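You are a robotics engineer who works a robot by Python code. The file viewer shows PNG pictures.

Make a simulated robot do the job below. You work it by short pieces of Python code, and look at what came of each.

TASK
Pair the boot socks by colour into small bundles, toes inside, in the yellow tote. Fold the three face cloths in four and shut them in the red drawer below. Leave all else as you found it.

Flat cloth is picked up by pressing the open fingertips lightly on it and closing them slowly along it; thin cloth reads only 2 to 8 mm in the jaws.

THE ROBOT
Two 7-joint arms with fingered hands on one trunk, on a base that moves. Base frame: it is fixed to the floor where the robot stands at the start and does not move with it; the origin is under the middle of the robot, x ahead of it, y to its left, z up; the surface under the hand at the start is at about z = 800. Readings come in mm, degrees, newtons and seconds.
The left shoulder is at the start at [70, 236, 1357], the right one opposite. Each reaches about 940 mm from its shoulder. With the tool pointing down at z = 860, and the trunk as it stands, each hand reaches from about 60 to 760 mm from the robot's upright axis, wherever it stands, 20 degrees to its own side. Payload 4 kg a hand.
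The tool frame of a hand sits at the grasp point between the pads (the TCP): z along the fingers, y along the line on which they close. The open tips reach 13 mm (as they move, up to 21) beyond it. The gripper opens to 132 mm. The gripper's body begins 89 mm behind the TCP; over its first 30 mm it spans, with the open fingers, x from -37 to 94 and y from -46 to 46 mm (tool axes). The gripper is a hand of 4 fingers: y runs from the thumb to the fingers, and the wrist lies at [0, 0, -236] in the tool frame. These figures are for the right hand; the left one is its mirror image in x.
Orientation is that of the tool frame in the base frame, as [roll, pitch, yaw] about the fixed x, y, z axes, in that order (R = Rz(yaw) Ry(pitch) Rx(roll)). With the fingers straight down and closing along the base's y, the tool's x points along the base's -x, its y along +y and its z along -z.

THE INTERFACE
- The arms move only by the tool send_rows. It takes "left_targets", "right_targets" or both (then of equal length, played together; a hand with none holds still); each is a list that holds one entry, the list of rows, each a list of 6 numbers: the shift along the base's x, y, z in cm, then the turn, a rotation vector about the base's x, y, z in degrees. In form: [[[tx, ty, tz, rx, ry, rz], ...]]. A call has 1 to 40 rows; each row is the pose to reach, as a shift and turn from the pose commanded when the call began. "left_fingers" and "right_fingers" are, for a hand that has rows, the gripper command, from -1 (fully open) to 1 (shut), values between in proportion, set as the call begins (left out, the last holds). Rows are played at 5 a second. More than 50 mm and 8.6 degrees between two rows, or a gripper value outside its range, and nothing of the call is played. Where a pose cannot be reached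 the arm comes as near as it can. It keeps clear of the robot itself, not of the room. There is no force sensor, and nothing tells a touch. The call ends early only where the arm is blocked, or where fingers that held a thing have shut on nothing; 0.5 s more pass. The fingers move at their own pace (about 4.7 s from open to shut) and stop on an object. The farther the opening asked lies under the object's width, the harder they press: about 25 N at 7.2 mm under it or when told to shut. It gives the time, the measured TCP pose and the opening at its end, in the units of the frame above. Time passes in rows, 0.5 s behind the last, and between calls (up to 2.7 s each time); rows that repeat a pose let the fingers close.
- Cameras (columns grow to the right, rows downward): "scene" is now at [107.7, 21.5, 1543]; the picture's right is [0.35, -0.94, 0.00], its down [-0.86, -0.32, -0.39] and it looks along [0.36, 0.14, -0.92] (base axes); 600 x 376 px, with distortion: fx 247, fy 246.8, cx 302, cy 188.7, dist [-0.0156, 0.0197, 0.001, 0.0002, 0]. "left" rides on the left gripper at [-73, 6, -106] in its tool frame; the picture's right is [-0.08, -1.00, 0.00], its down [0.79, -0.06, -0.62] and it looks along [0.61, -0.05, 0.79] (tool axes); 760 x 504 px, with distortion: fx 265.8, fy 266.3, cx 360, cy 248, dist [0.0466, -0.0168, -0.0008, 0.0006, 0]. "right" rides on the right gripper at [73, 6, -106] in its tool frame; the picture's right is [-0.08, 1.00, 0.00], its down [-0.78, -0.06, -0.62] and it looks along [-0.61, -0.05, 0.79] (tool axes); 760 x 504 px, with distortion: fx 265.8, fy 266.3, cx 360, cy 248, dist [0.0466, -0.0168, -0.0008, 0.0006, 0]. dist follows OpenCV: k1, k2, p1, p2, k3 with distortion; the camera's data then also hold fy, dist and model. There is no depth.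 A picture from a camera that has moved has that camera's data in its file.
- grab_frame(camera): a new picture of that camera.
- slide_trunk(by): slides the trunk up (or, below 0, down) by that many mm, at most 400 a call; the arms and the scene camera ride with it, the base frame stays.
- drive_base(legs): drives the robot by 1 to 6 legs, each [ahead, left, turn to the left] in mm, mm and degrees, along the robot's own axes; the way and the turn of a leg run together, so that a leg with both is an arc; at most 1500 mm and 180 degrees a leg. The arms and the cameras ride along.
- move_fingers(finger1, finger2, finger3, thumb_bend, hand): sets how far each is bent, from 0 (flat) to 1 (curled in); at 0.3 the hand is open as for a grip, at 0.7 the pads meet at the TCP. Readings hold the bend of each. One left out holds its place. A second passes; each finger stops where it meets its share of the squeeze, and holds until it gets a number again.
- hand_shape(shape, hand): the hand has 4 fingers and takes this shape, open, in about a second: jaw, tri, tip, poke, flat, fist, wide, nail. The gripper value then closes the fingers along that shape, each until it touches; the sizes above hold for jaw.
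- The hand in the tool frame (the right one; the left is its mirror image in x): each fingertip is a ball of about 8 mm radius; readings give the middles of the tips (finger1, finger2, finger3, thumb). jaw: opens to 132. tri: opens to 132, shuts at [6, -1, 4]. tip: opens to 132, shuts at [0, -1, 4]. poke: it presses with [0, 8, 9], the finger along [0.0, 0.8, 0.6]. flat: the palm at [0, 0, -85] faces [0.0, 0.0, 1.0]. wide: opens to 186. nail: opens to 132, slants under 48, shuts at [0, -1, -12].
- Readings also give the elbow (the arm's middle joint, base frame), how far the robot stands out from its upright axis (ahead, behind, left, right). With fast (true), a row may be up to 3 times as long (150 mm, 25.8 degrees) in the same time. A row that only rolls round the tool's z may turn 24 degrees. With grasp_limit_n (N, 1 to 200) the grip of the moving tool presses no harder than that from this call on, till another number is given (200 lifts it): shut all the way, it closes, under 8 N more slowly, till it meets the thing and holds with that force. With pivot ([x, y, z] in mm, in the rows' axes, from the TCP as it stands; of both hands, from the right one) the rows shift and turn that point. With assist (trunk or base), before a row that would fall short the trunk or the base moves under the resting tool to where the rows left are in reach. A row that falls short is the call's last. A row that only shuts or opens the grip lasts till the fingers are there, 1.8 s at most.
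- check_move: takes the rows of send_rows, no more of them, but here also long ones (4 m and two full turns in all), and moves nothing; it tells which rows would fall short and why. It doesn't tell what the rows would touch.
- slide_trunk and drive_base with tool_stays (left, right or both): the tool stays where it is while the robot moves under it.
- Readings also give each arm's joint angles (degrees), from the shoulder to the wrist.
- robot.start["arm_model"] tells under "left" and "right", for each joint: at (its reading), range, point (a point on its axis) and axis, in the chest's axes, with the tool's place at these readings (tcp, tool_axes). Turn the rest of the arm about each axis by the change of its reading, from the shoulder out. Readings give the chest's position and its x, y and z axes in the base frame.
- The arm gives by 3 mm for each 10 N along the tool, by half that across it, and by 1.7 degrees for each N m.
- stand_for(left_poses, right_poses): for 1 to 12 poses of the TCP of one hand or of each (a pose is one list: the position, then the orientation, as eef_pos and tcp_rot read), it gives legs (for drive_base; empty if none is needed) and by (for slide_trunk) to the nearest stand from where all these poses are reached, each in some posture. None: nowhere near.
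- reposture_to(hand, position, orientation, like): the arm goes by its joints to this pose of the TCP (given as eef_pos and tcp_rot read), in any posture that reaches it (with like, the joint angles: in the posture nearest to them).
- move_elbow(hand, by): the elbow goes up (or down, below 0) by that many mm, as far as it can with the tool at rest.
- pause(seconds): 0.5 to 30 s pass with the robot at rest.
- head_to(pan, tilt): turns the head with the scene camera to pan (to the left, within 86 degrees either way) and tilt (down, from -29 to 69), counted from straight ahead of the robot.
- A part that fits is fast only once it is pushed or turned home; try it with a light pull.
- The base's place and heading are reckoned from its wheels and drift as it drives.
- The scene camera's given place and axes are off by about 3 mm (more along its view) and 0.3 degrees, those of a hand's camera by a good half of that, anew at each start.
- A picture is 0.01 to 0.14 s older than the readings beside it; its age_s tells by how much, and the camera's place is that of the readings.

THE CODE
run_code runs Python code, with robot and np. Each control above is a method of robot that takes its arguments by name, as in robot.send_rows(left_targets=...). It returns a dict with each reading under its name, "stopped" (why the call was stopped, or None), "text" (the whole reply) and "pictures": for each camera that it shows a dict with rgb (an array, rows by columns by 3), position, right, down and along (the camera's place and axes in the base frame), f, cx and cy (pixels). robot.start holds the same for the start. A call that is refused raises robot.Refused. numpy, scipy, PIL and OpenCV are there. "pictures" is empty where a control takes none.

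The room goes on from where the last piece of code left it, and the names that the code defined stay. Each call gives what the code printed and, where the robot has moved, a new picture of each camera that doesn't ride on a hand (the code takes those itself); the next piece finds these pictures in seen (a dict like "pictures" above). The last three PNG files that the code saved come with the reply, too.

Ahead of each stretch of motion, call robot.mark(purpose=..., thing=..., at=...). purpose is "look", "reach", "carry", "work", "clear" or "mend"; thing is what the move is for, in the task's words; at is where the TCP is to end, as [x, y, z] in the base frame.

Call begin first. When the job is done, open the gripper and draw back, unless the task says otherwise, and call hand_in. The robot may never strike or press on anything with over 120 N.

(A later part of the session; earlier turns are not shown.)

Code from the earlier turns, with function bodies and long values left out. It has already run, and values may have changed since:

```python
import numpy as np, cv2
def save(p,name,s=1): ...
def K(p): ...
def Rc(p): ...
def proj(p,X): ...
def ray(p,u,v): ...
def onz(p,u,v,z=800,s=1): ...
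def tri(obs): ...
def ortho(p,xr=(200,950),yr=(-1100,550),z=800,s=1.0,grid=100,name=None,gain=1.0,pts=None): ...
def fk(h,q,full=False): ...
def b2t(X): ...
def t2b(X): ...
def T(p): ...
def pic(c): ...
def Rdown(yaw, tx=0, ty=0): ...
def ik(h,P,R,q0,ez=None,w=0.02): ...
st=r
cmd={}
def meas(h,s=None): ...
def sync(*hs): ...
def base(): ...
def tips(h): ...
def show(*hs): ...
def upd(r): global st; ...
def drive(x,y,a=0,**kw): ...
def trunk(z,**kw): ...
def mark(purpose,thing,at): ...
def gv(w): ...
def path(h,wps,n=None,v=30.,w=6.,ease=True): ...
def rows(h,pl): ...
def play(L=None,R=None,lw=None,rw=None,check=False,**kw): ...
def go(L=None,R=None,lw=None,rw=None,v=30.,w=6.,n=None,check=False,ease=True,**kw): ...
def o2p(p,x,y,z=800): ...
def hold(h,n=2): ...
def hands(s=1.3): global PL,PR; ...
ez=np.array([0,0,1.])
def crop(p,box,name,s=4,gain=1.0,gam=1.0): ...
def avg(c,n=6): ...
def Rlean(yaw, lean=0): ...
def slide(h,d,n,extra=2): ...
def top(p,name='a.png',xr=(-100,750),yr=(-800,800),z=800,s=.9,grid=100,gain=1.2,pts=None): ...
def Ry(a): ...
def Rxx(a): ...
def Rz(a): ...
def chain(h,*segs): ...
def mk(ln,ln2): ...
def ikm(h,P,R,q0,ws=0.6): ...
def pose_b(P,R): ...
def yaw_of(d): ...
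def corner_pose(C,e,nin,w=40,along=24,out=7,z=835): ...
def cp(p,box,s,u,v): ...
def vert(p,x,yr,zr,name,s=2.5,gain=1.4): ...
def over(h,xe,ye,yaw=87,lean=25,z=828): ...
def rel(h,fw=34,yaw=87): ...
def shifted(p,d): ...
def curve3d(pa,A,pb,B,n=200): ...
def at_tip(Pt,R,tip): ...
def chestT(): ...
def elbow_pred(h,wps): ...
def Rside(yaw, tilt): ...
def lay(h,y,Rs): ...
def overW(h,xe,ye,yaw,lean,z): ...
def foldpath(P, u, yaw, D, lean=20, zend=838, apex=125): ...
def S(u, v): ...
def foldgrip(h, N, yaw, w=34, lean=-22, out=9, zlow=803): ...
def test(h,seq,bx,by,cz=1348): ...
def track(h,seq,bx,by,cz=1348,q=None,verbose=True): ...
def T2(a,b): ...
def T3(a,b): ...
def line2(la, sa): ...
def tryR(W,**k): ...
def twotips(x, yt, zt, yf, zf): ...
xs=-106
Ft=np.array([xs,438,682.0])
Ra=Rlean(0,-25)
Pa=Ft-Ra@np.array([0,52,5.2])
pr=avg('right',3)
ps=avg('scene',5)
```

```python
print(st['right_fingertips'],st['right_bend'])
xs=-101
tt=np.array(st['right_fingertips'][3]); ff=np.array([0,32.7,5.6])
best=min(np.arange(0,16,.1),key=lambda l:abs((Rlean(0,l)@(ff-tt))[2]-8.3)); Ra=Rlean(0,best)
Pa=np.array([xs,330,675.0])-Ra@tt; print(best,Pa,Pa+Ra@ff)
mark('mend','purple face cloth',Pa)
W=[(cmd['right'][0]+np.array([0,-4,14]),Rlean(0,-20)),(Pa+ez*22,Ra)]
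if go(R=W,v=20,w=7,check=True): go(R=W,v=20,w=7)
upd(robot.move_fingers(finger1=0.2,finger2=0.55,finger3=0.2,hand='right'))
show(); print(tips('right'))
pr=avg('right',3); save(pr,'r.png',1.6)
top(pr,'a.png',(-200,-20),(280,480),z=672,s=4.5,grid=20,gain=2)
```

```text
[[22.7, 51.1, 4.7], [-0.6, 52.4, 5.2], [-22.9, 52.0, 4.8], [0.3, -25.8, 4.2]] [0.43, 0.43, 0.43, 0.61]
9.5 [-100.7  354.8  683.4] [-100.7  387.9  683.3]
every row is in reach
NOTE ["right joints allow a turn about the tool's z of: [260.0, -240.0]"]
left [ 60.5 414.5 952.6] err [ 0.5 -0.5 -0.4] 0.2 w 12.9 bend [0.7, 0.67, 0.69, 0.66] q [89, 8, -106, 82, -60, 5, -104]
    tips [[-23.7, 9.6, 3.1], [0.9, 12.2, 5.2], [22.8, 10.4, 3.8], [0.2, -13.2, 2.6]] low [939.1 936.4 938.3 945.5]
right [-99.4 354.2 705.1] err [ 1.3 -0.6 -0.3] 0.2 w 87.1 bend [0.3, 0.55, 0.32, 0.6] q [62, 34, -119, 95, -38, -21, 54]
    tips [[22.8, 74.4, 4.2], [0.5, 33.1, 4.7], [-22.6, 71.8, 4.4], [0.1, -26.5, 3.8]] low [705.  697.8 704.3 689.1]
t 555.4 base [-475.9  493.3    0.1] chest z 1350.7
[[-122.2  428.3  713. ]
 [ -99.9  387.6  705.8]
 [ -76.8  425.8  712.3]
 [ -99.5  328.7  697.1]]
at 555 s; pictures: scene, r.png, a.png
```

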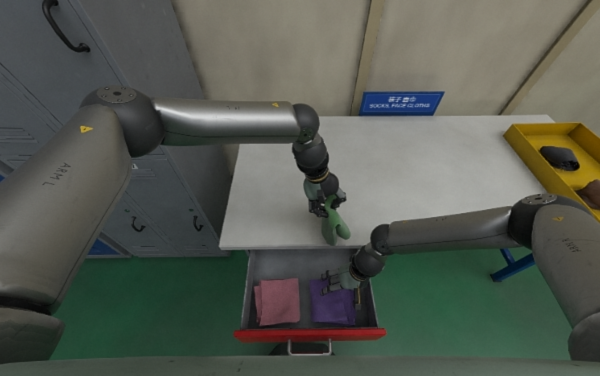

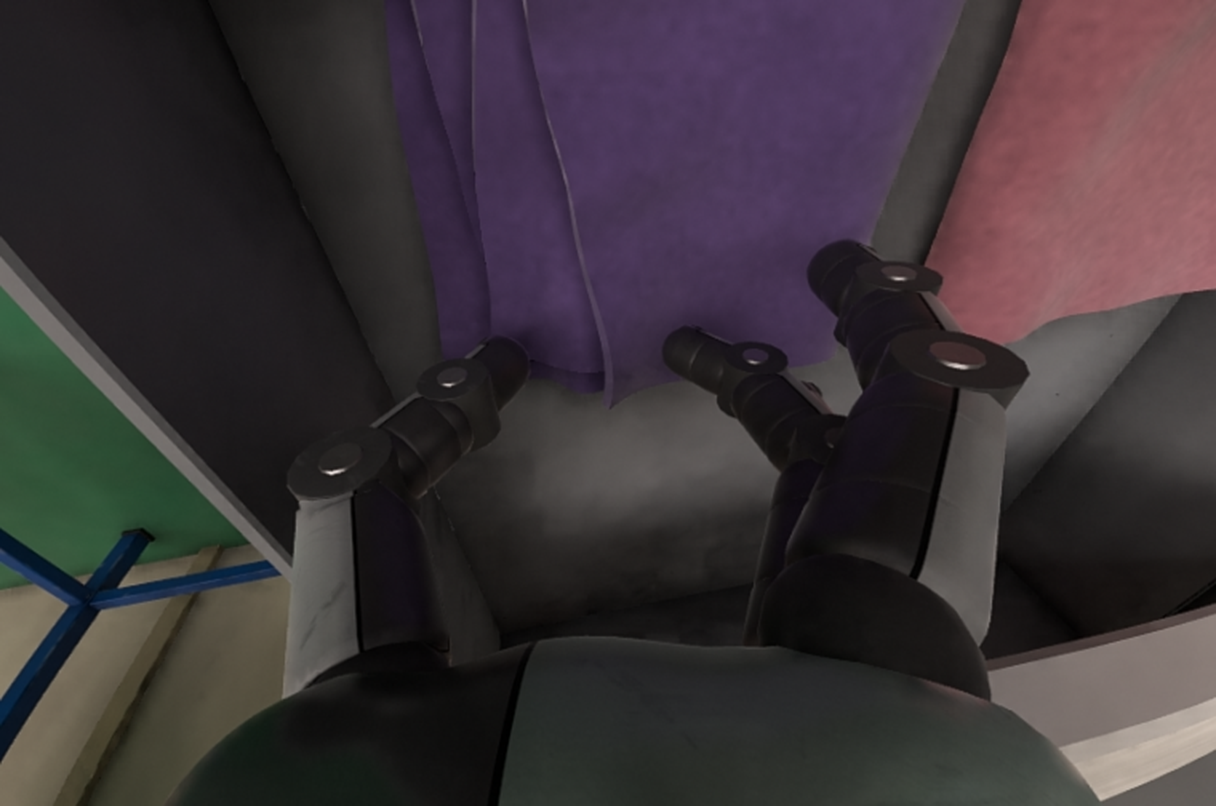

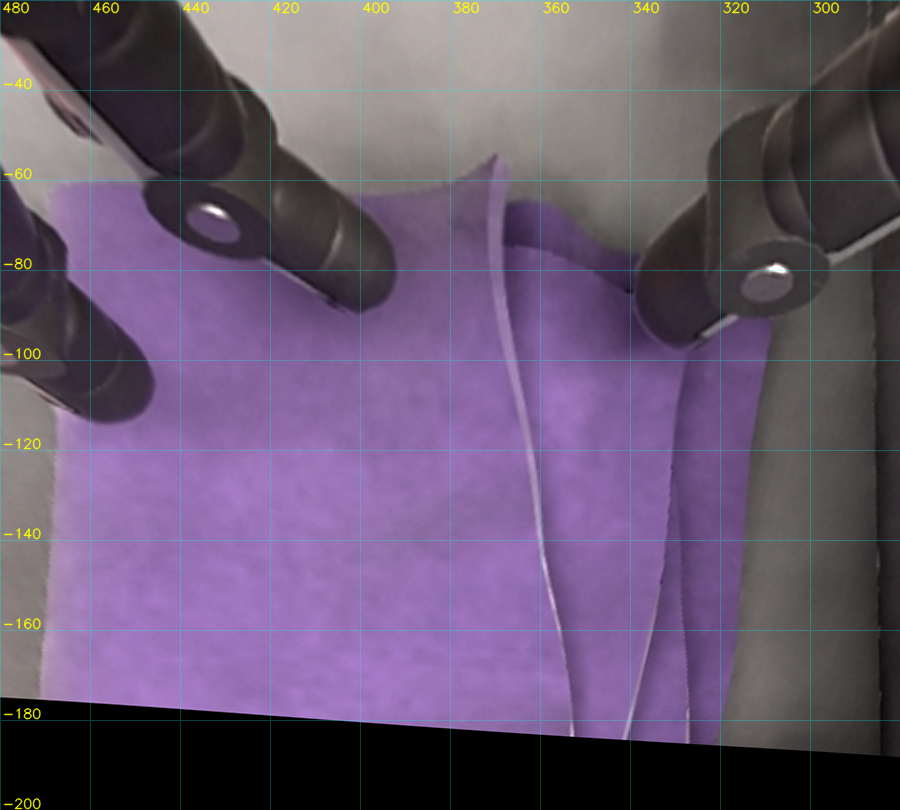

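```python
Pm_,Rm_=meas('right')
def ontool(p,u,v,s,xt):
    d=ray(p,(u+.5)/s-.5,(v+.5)/s-.5); c=Rm_.T@(p['position']-Pm_); dd=Rm_.T@d; t=(xt-c[0])/dd[0]; q=c+t*dd; return q.round(),(Pm_+Rm_@q).round()
for u,v in [(340,460),(290,480),(297,600),(283,690),(453,377)]:
    print((u,v),ontool(pr,u,v,1.6,10))
# rim and wall from two views
for u,v in [(0,238),(140,415),(280,572)]:
    print('rim',onz(pr,u,v,738,1.6).round())
for u,v in [(210,0),(300,215),(390,400)]:
    print('floor',onz(pr,u,v,655,1.6).round())
```

```text
(340, 460) (array([ 10., -51., -42.]), array([-109.,  297.,  739.]))
(290, 480) (array([ 10., -59., -47.]), array([-109.,  288.,  742.]))
(297, 600) (array([ 10., -44., -73.]), array([-109.,  299.,  770.]))
(283, 690) (array([ 10., -39., -85.]), array([-109.,  302.,  783.]))
(453, 377) (array([ 10., -33., -14.]), array([-109.,  319.,  713.]))
rim [-159.  272.  738.]
rim [-127.  269.  738.]
rim [-75. 268. 738.]
floor [-190.  278.  655.]
floor [-140.  276.  655.]
floor [-65. 278. 655.]
at 555 s; pictures: none, as the robot has not moved
```

```python
Pa2=Pa+np.array([-1.5,4.5,0.0])
mark('mend','purple face cloth',Pa2)
go(R=[(Pa2,Ra)],n=3)
print(tips('right'),meas('right')[0]-Pa2)
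pr0=avg('right',3); crop(pr0,(230,100,560,300),'a.png',3.4,2.2)
upd(robot.move_fingers(finger2=0.66,hand='right'))
print(tips('right'),meas('right')[0]-Pa2)
pr=avg('right',3); crop(pr,(230,100,560,300),'c.png',3.4,2.2)
```

```text
NOTE ["right joints allow a turn about the tool's z of: [260.0, -240.0]"]
[[-124.3  441.8  697.5]
 [-101.5  392.4  684. ]
 [ -77.4  442.7  696.2]
 [-101.1  333.4  675.3]] [ 1.2 -0.3 -0.1]
[[-124.4  441.6  698.1]
 [-101.2  378.6  680.6]
 [ -77.5  442.5  696.8]
 [-101.2  333.3  675.6]] [ 1.1 -0.4  0.3]
at 557 s; pictures: scene, a.png, c.png
```

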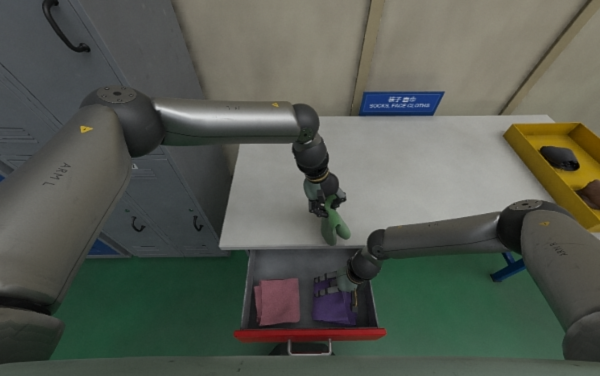

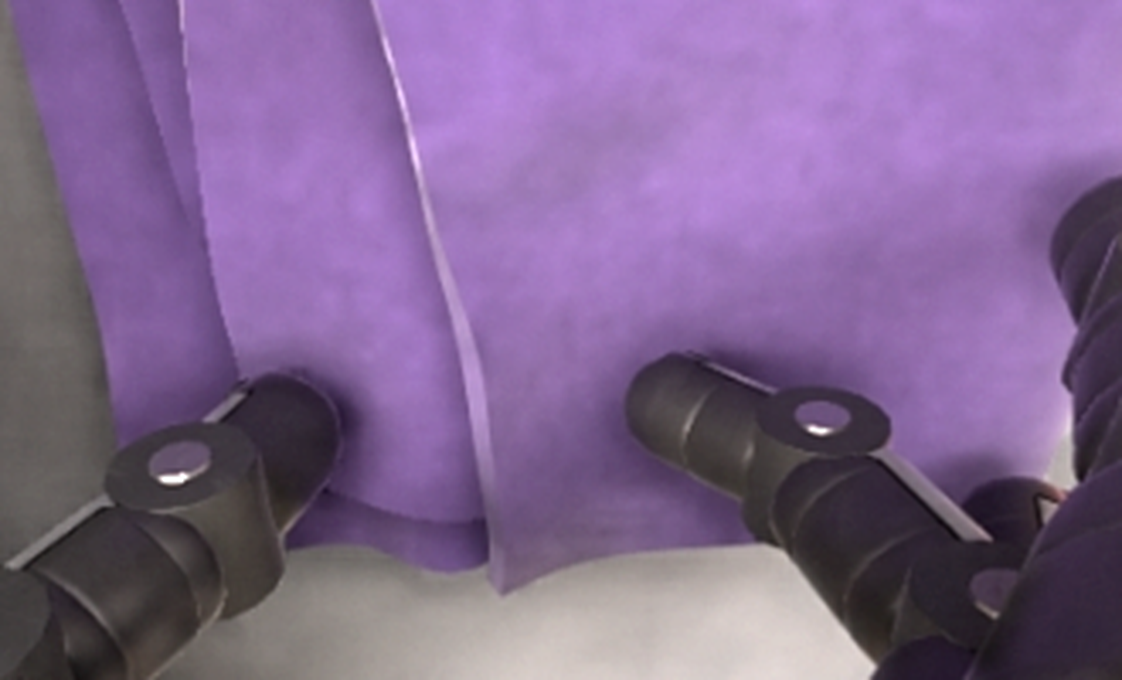

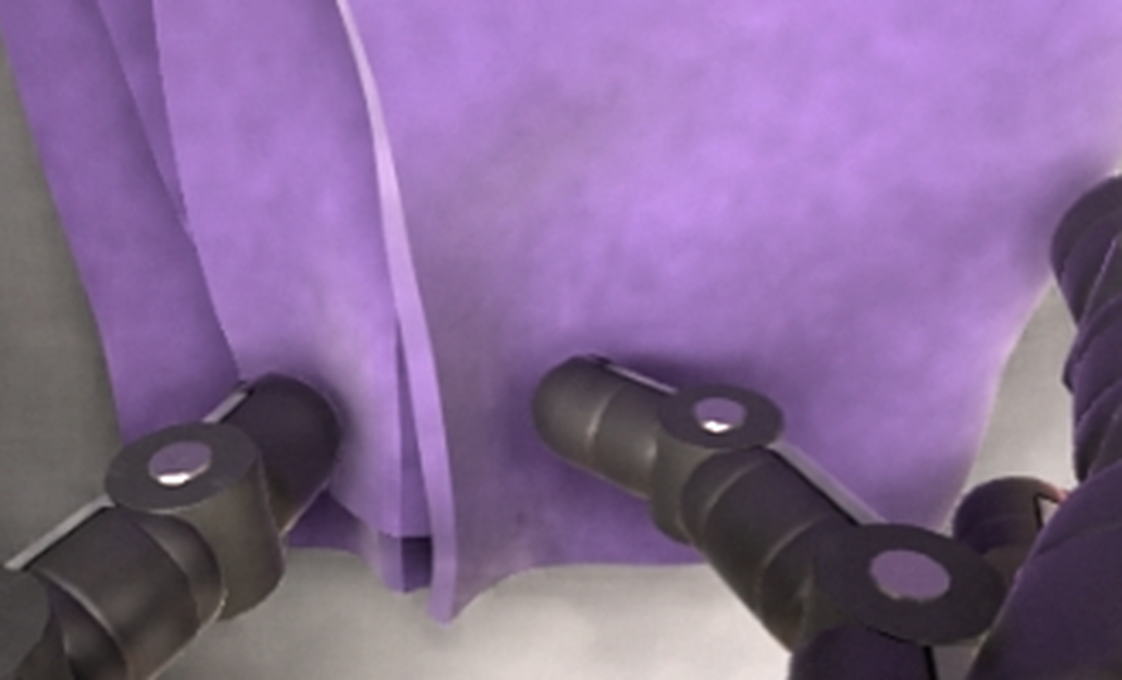

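```python
print(st['right_fingertips'],st['right_bend'])
upd(robot.move_fingers(finger2=0.75,hand='right'))
print(st['right_fingertips'],st['right_bend'])
print(tips('right'),meas('right')[0]-Pa2)
pr=avg('right',3); crop(pr,(230,100,560,300),'c.png',3.4,2.2); save(pr,'r.png',1.5)
ps=avg('scene',5); crop(ps,(240,235,390,345),'s.png',7,1.6)
```

```text
[[23.4, 84.0, -0.6], [0.1, 19.0, 6.3], [-23.5, 84.7, 0.7], [0.1, -26.5, 3.8]] [0.2, 0.64, 0.2, 0.6]
[[23.4, 84.0, -0.6], [-0.3, 4.2, 0.7], [-23.5, 84.7, 0.7], [0.3, -27.9, 3.6]] [0.2, 0.73, 0.2, 0.6]
[[-124.4  441.6  697.9]
 [-100.8  363.1  683.7]
 [ -77.5  442.5  696.7]
 [-101.4  331.9  675.6]] [ 1.1 -0.4  0.3]
at 558 s; pictures: scene, c.png, r.png, s.png
```

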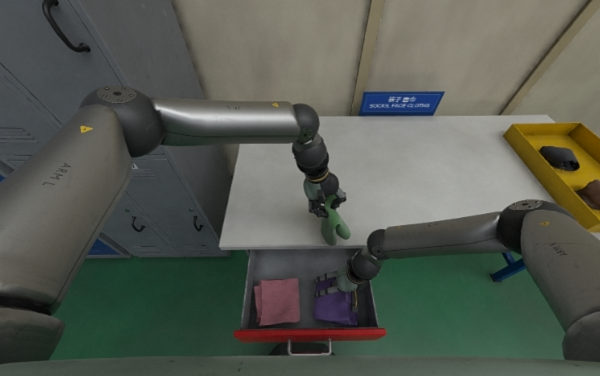

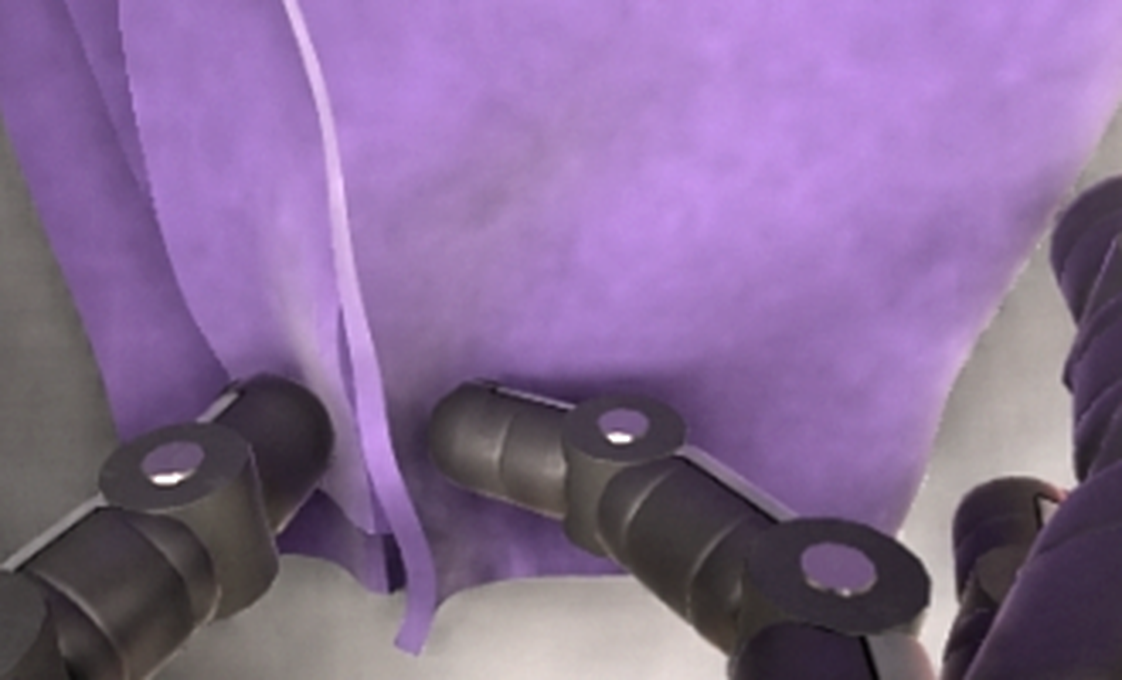

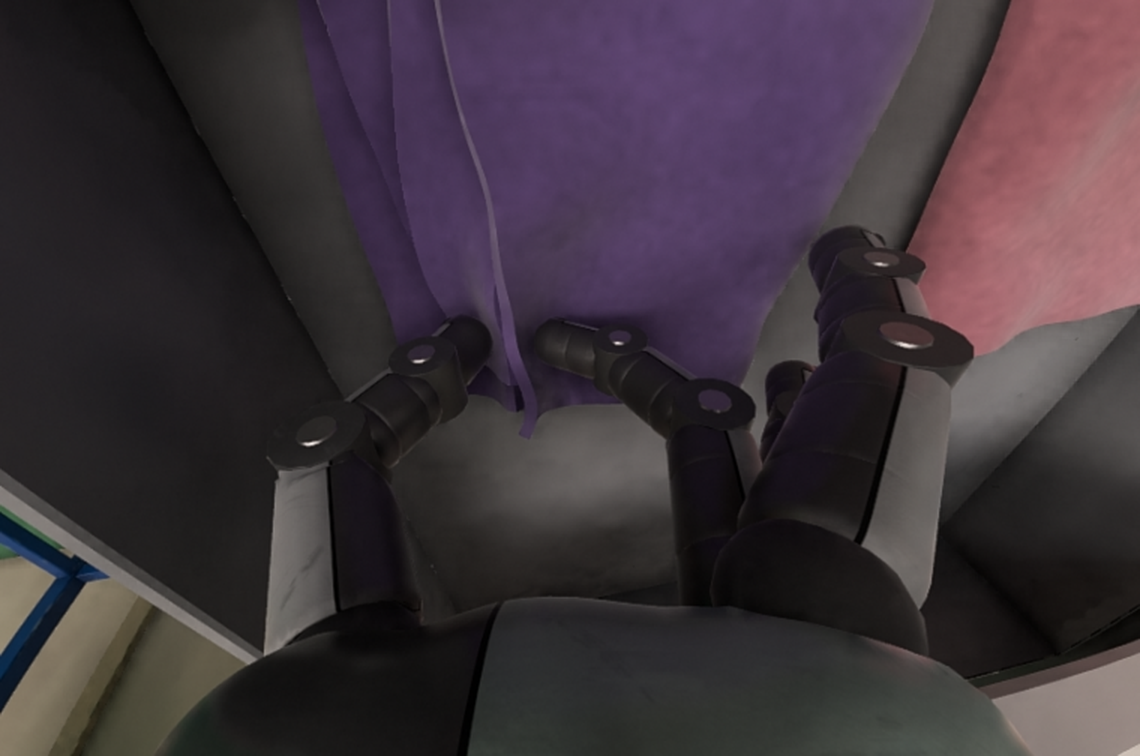

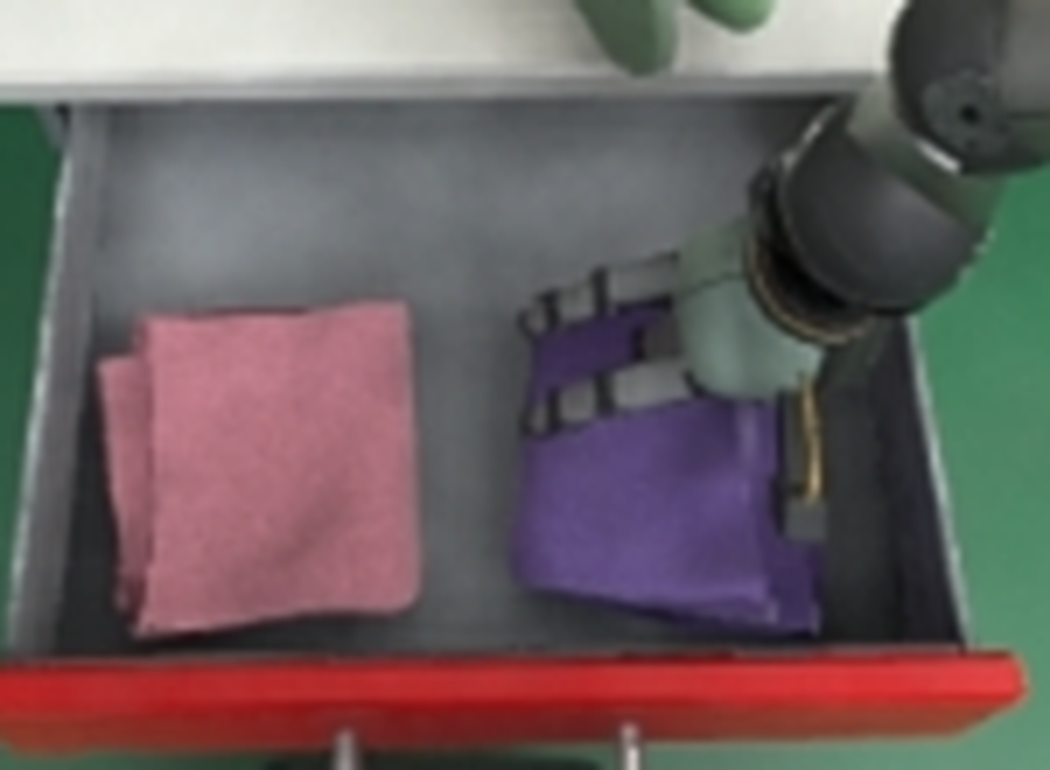

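```python
upd(robot.move_fingers(finger2=0.84,hand='right'))
print(st['right_fingertips'],st['right_bend'])
print(tips('right'),meas('right')[0]-Pa2)
pr=avg('right',3); crop(pr,(230,100,560,300),'c.png',3.4,2.2); save(pr,'r.png',1.5)
ps=avg('scene',5); crop(ps,(240,235,390,345),'s.png',7,1.6)
```

```text
[[23.4, 84.0, -0.6], [-0.2, -5.0, -5.6], [-23.5, 84.7, 0.7], [-0.1, -30.0, 4.2]] [0.2, 0.78, 0.2, 0.59]
[[-124.4  441.6  697.8]
 [-100.8  352.9  688.4]
 [ -77.5  442.5  696.5]
 [-101.   329.8  674.8]] [ 1.2 -0.5  0.3]
at 560 s; pictures: scene, c.png, r.png, s.png
```

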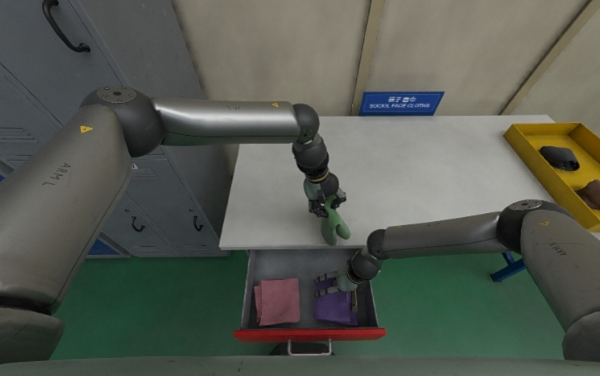

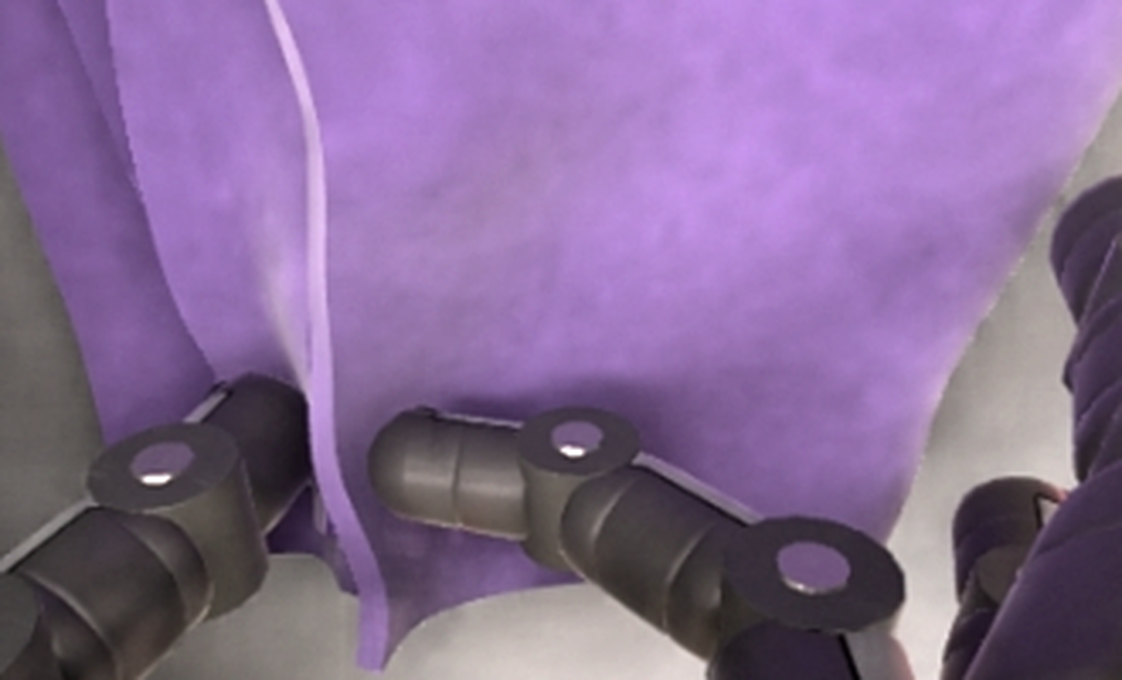

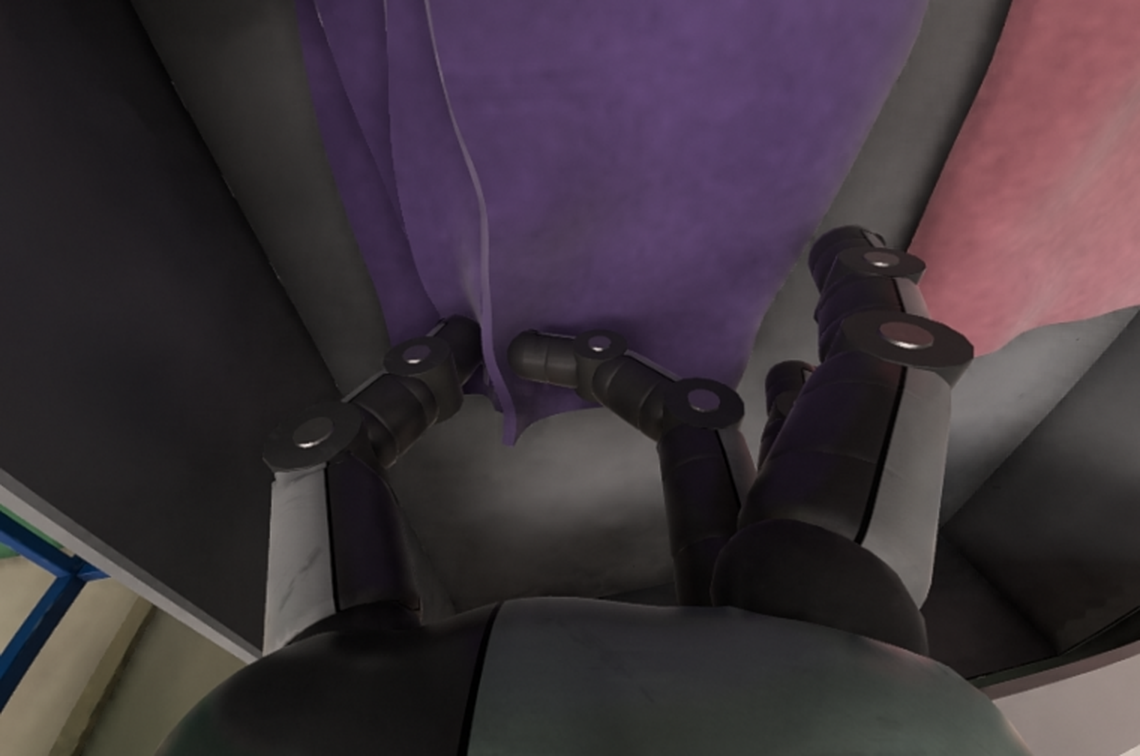

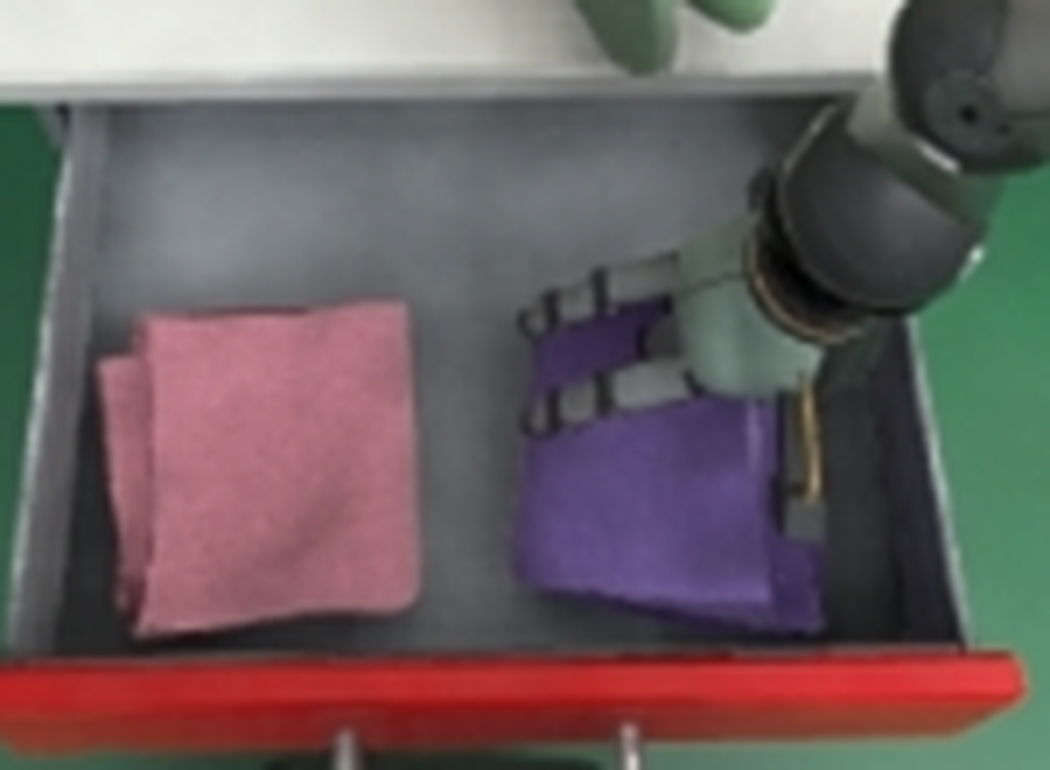

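```python
Pb=Pa2+np.array([0,0,13]); Rb=Rlean(0,4)
Tt=Pa2+Ra@np.array([0,-30,4.2])+np.array([0,1,13]); Pb=Tt-Rb@np.array([0,-30,4.2])
mark('mend','purple face cloth',Pb)
go(R=[(Pb,Rb)],n=4)
print(st['right_fingertips'],st['right_bend'])
print(tips('right'))
pr=avg('right',3); crop(pr,(200,100,530,300),'c.png',3.4,2.2); save(pr,'r.png',1.5)
ps=avg('scene',5); crop(ps,(240,235,390,345),'s.png',7,1.6)
```

```text
NOTE ["right joints allow a turn about the tool's z of: [290.0, -240.0]"]
[[23.4, 84.0, -0.6], [0.5, -12.6, -15.2], [-23.5, 84.7, 0.7], [0.4, -28.8, 3.6]] [0.2, 0.84, 0.2, 0.42]
[[-124.2  444.5  698.8]
 [-101.3  347.1  706.8]
 [ -77.3  445.3  697.6]
 [-101.2  332.3  686.9]]
at 561 s; pictures: scene, c.png, r.png, s.png
```

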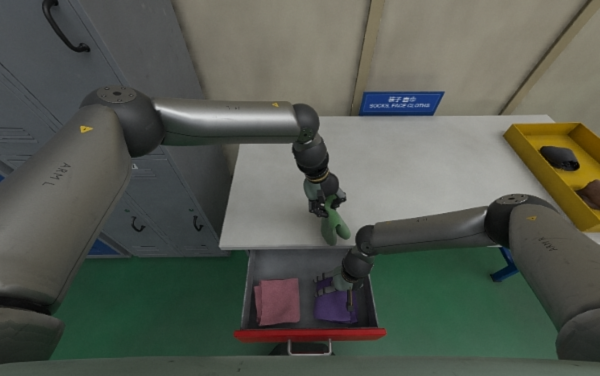

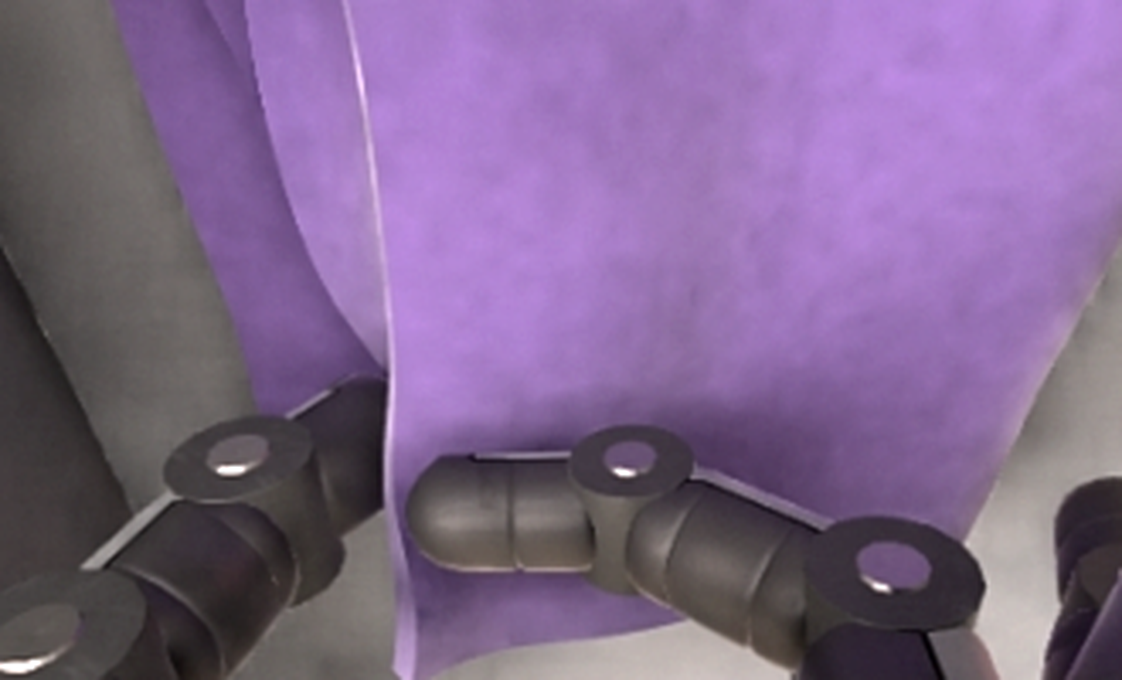

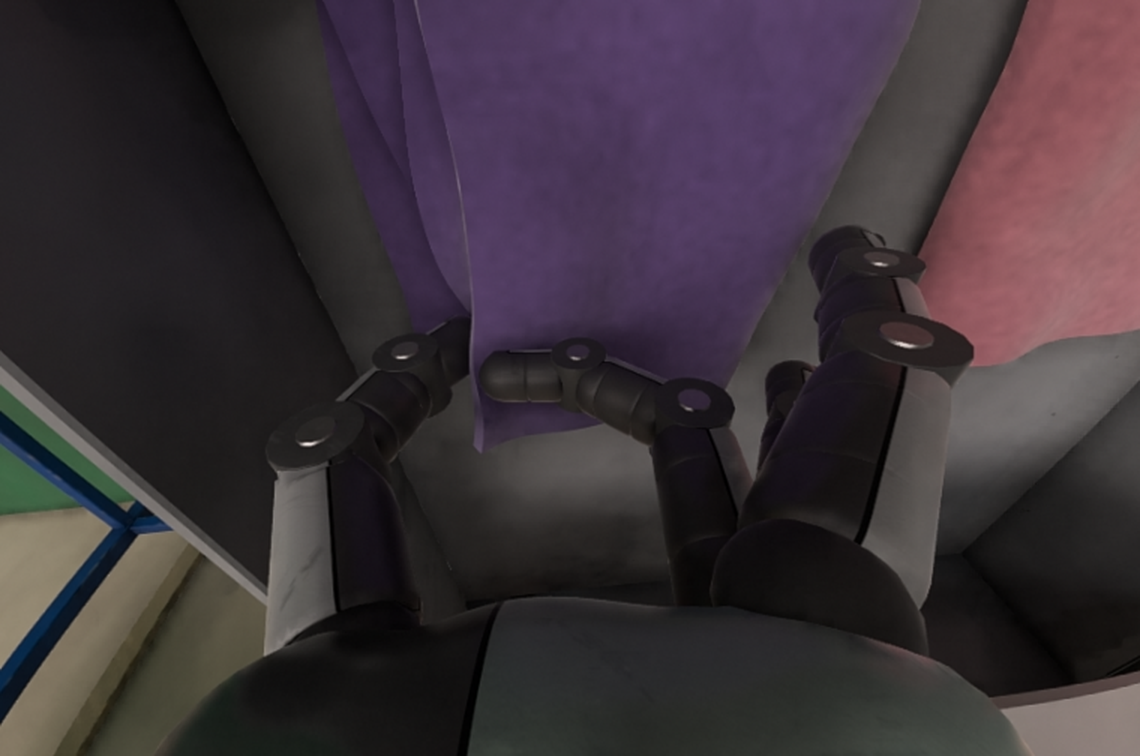

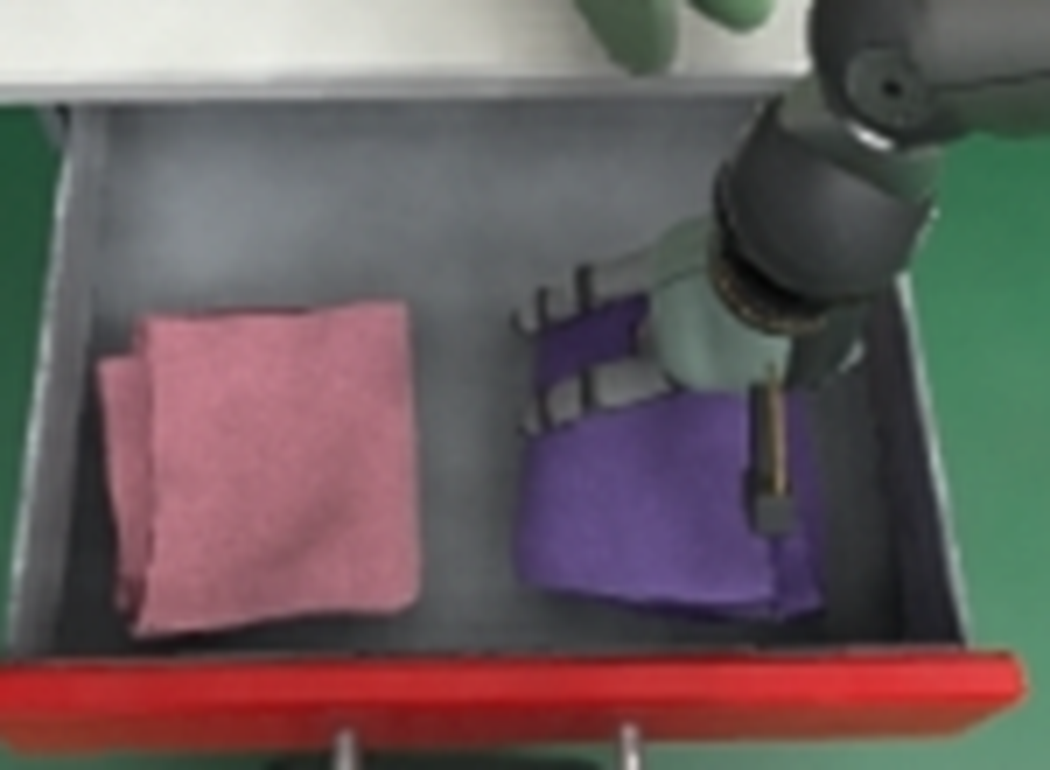

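```python
Pc=Pb+np.array([0,8,24]); Rc=Rlean(0,-4)
Tt=Pb+Rb@np.array([0,-22,-10])+np.array([0,7,24]); Pc=Tt-Rc@np.array([0,-22,-10])
mark('mend','purple face cloth',Pc)
go(R=[(Pc,Rc)],n=4)
print(st['right_fingertips'],st['right_bend'])
print(tips('right'))
pr=avg('right',3); crop(pr,(200,100,530,300),'c.png',3.4,2.2); save(pr,'r.png',1.5)
ps=avg('scene',5); crop(ps,(240,235,390,345),'s.png',7,1.6)
```

```text
NOTE ["right joints allow a turn about the tool's z of: [310.0, -260.0]"]
[[23.4, 84.0, -0.6], [-0.7, -13.0, -16.9], [-23.5, 84.7, 0.7], [0.3, -27.0, 2.0]] [0.2, 0.84, 0.2, 0.42]
[[-124.4  450.3  709.4]
 [-100.   354.8  732.6]
 [ -77.5  451.   708. ]
 [-101.1  339.4  714.7]]
at 563 s; pictures: scene, c.png, r.png, s.png
```

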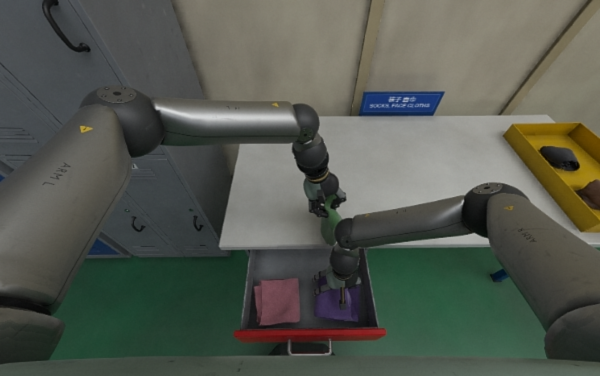

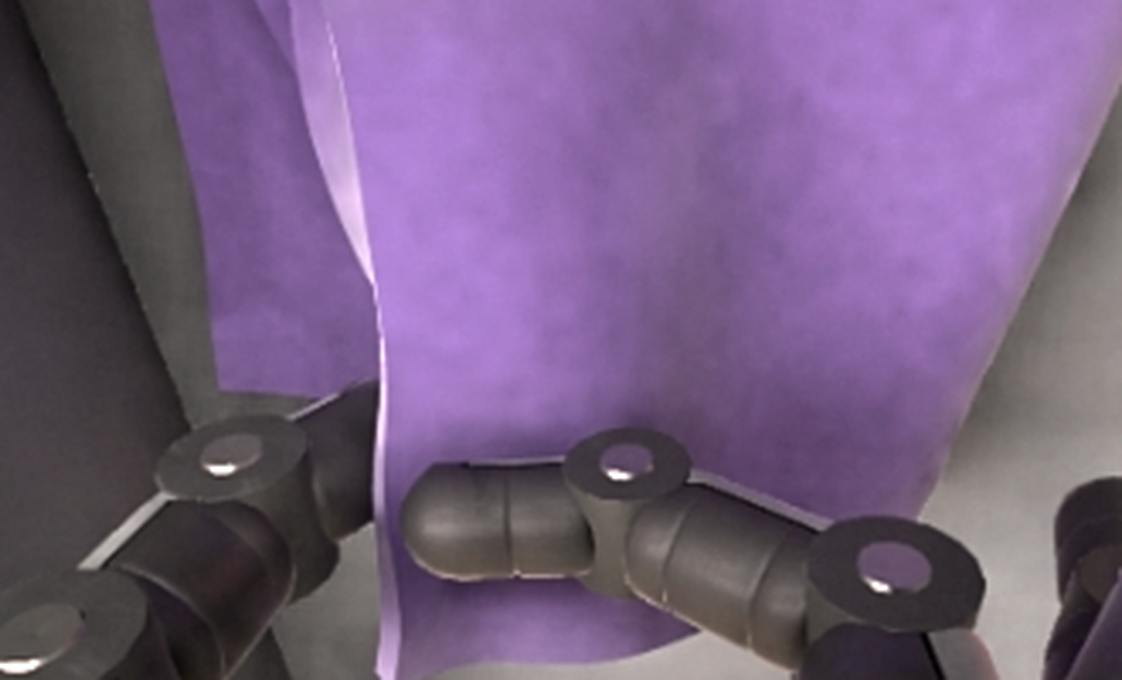

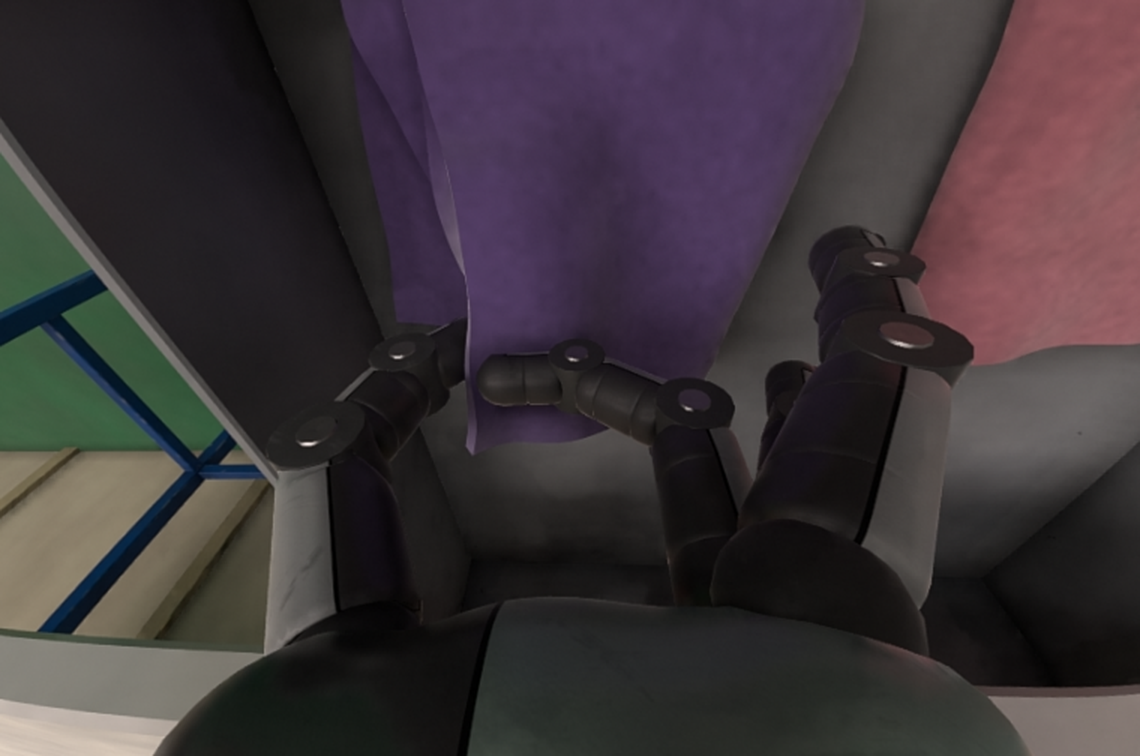

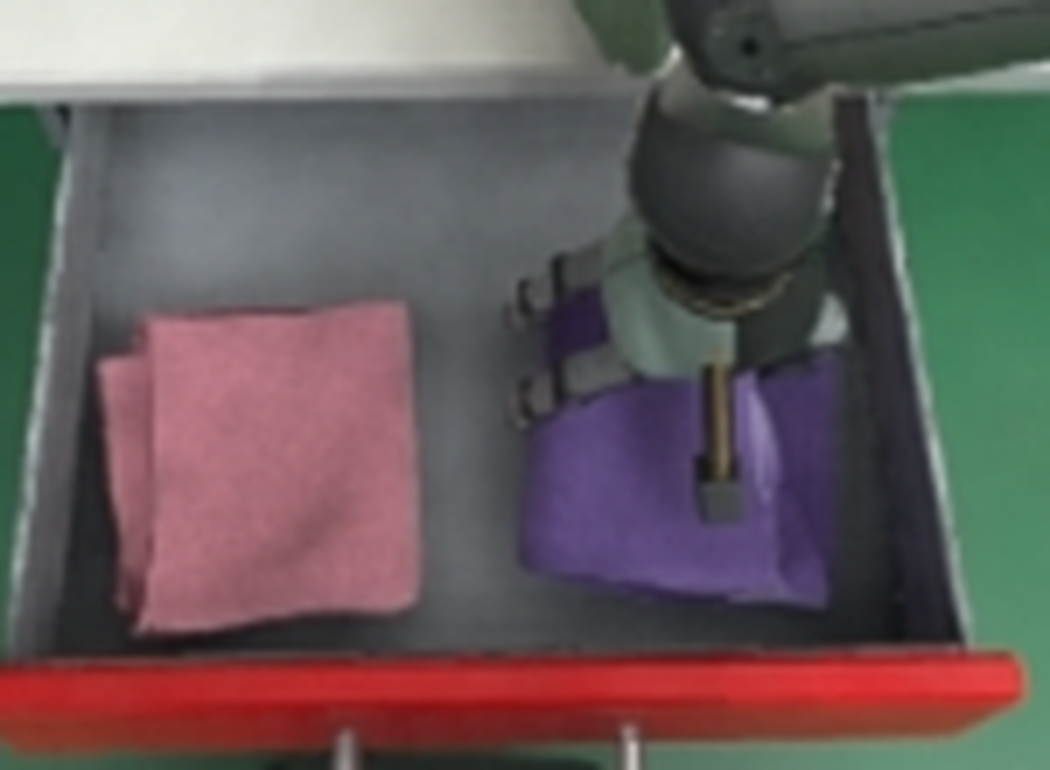

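```python
upd(robot.move_fingers(finger1=0.36,finger3=0.36,hand='right'))
pin=np.array([0,-17,-12.]); print('pinch now',Pc+Rc@pin, st['right_fingertips'])
f1=np.array(st['right_fingertips'][0])
Rd=Rlean(0,-13); Pd=np.array([-102.5,338,0])-Rd@pin; Pd[2]+=682.5-(Pd+Rd@f1)[2]
print('pinch then',Pd+Rd@pin,'f1',Pd+Rd@f1)
mark('mend','purple face cloth',Pd)
go(R=[(Pd,Rd)],n=5)
print(tips('right'),meas('right')[0]-Pd)
pr=avg('right',3); save(pr,'r.png',1.5)
ps=avg('scene',5); crop(ps,(240,235,390,345),'s.png',7,1.6)
```

```text
pinch now [-102.2  350.5  727.7] [[23.6, 65.6, 4.9], [-0.7, -13.0, -16.9], [-23.6, 66.9, 5.7], [0.3, -27.0, 2.0]]
pinch then [-102.5  338.   717.5] f1 [-126.1  414.7  682.5]
NOTE ["right joints allow a turn about the tool's z of: [120.0, -260.0]"]
[[-124.4  413.2  682.6]
 [-101.   343.6  717.5]
 [ -77.7  413.5  682.9]
 [-101.1  324.3  704.2]] [ 1.4  0.3 -0.2]
at 566 s; pictures: scene, r.png, s.png
```

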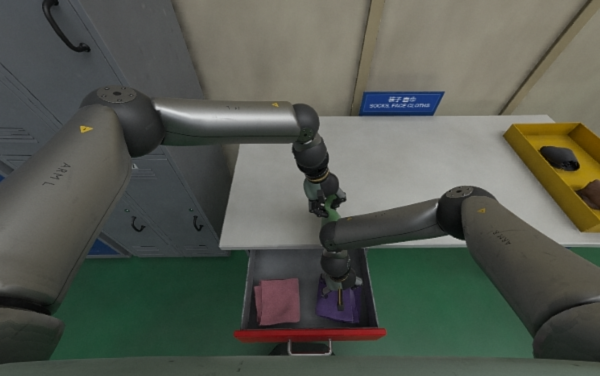

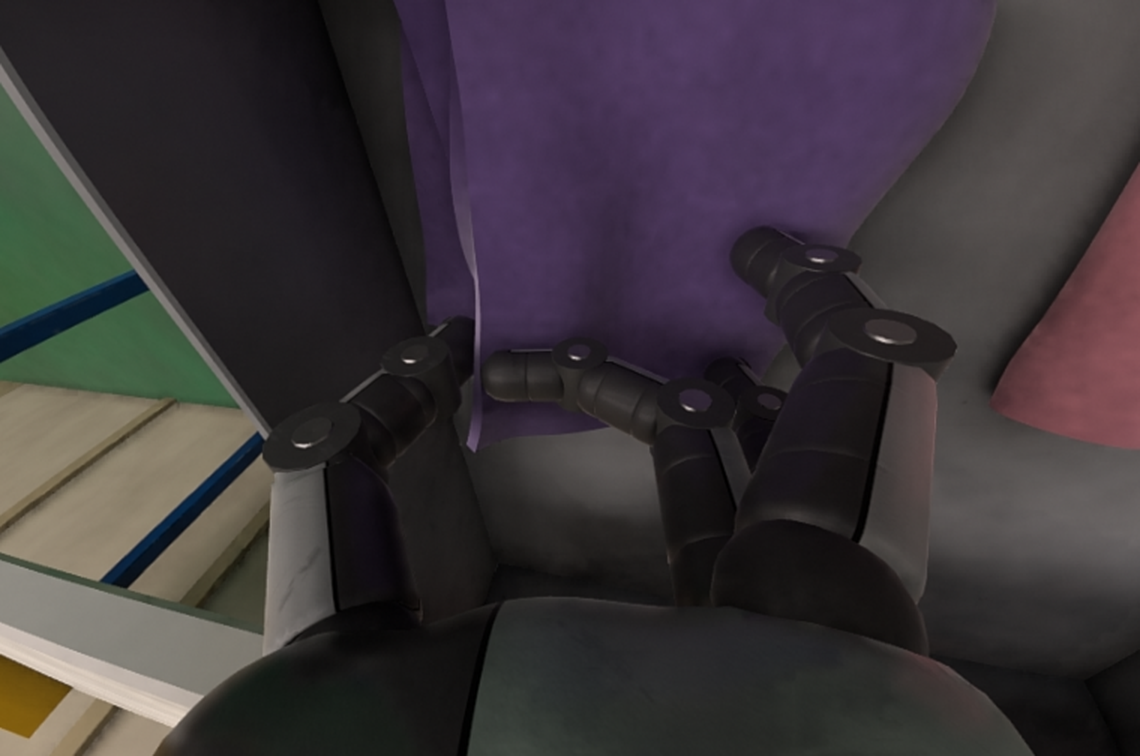

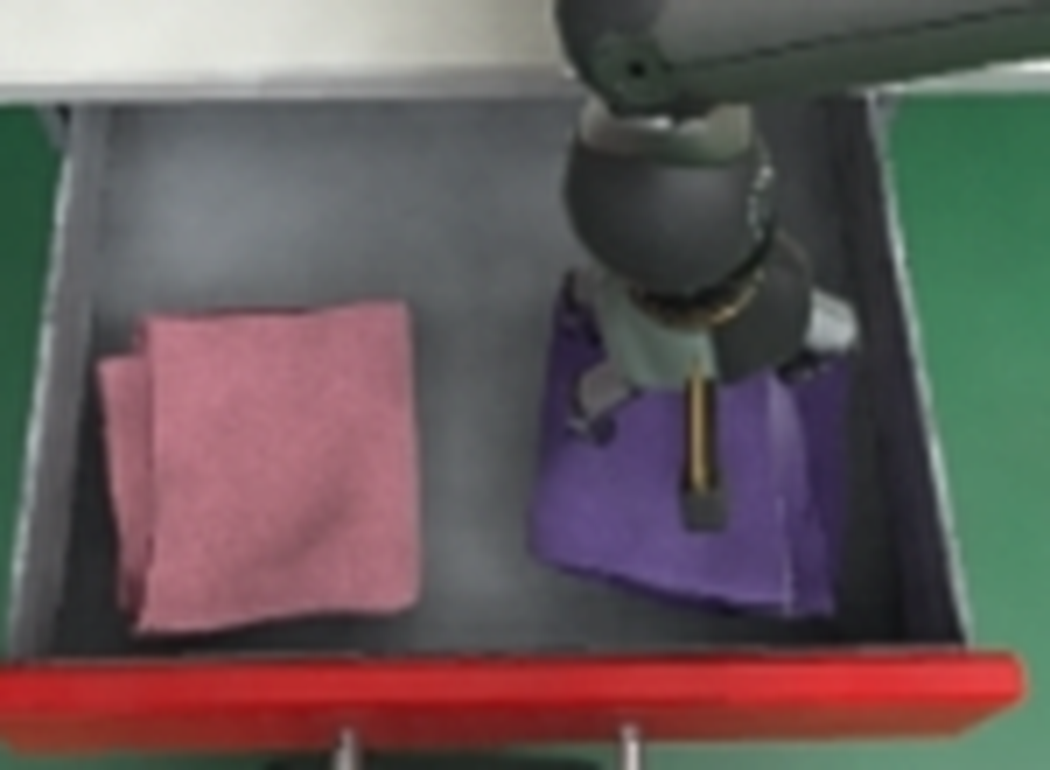

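```python
upd(robot.move_fingers(thumb_bend=0.46,finger2=0.8,hand='right'))
print(st['right_bend']); print(tips('right'),meas('right')[0]-Pd)
pr=avg('right',3); save(pr,'r.png',1.5)
ps=avg('scene',5); crop(ps,(240,235,390,345),'s.png',7,1.6)
```

```text
[0.36, 0.8, 0.36, 0.47]
[[-124.4  413.1  682.7]
 [-100.9  345.9  712.6]
 [ -77.7  413.4  683. ]
 [-100.7  303.   708.5]] [ 1.5  0.2 -0.1]
at 567 s; pictures: scene, r.png, s.png
```

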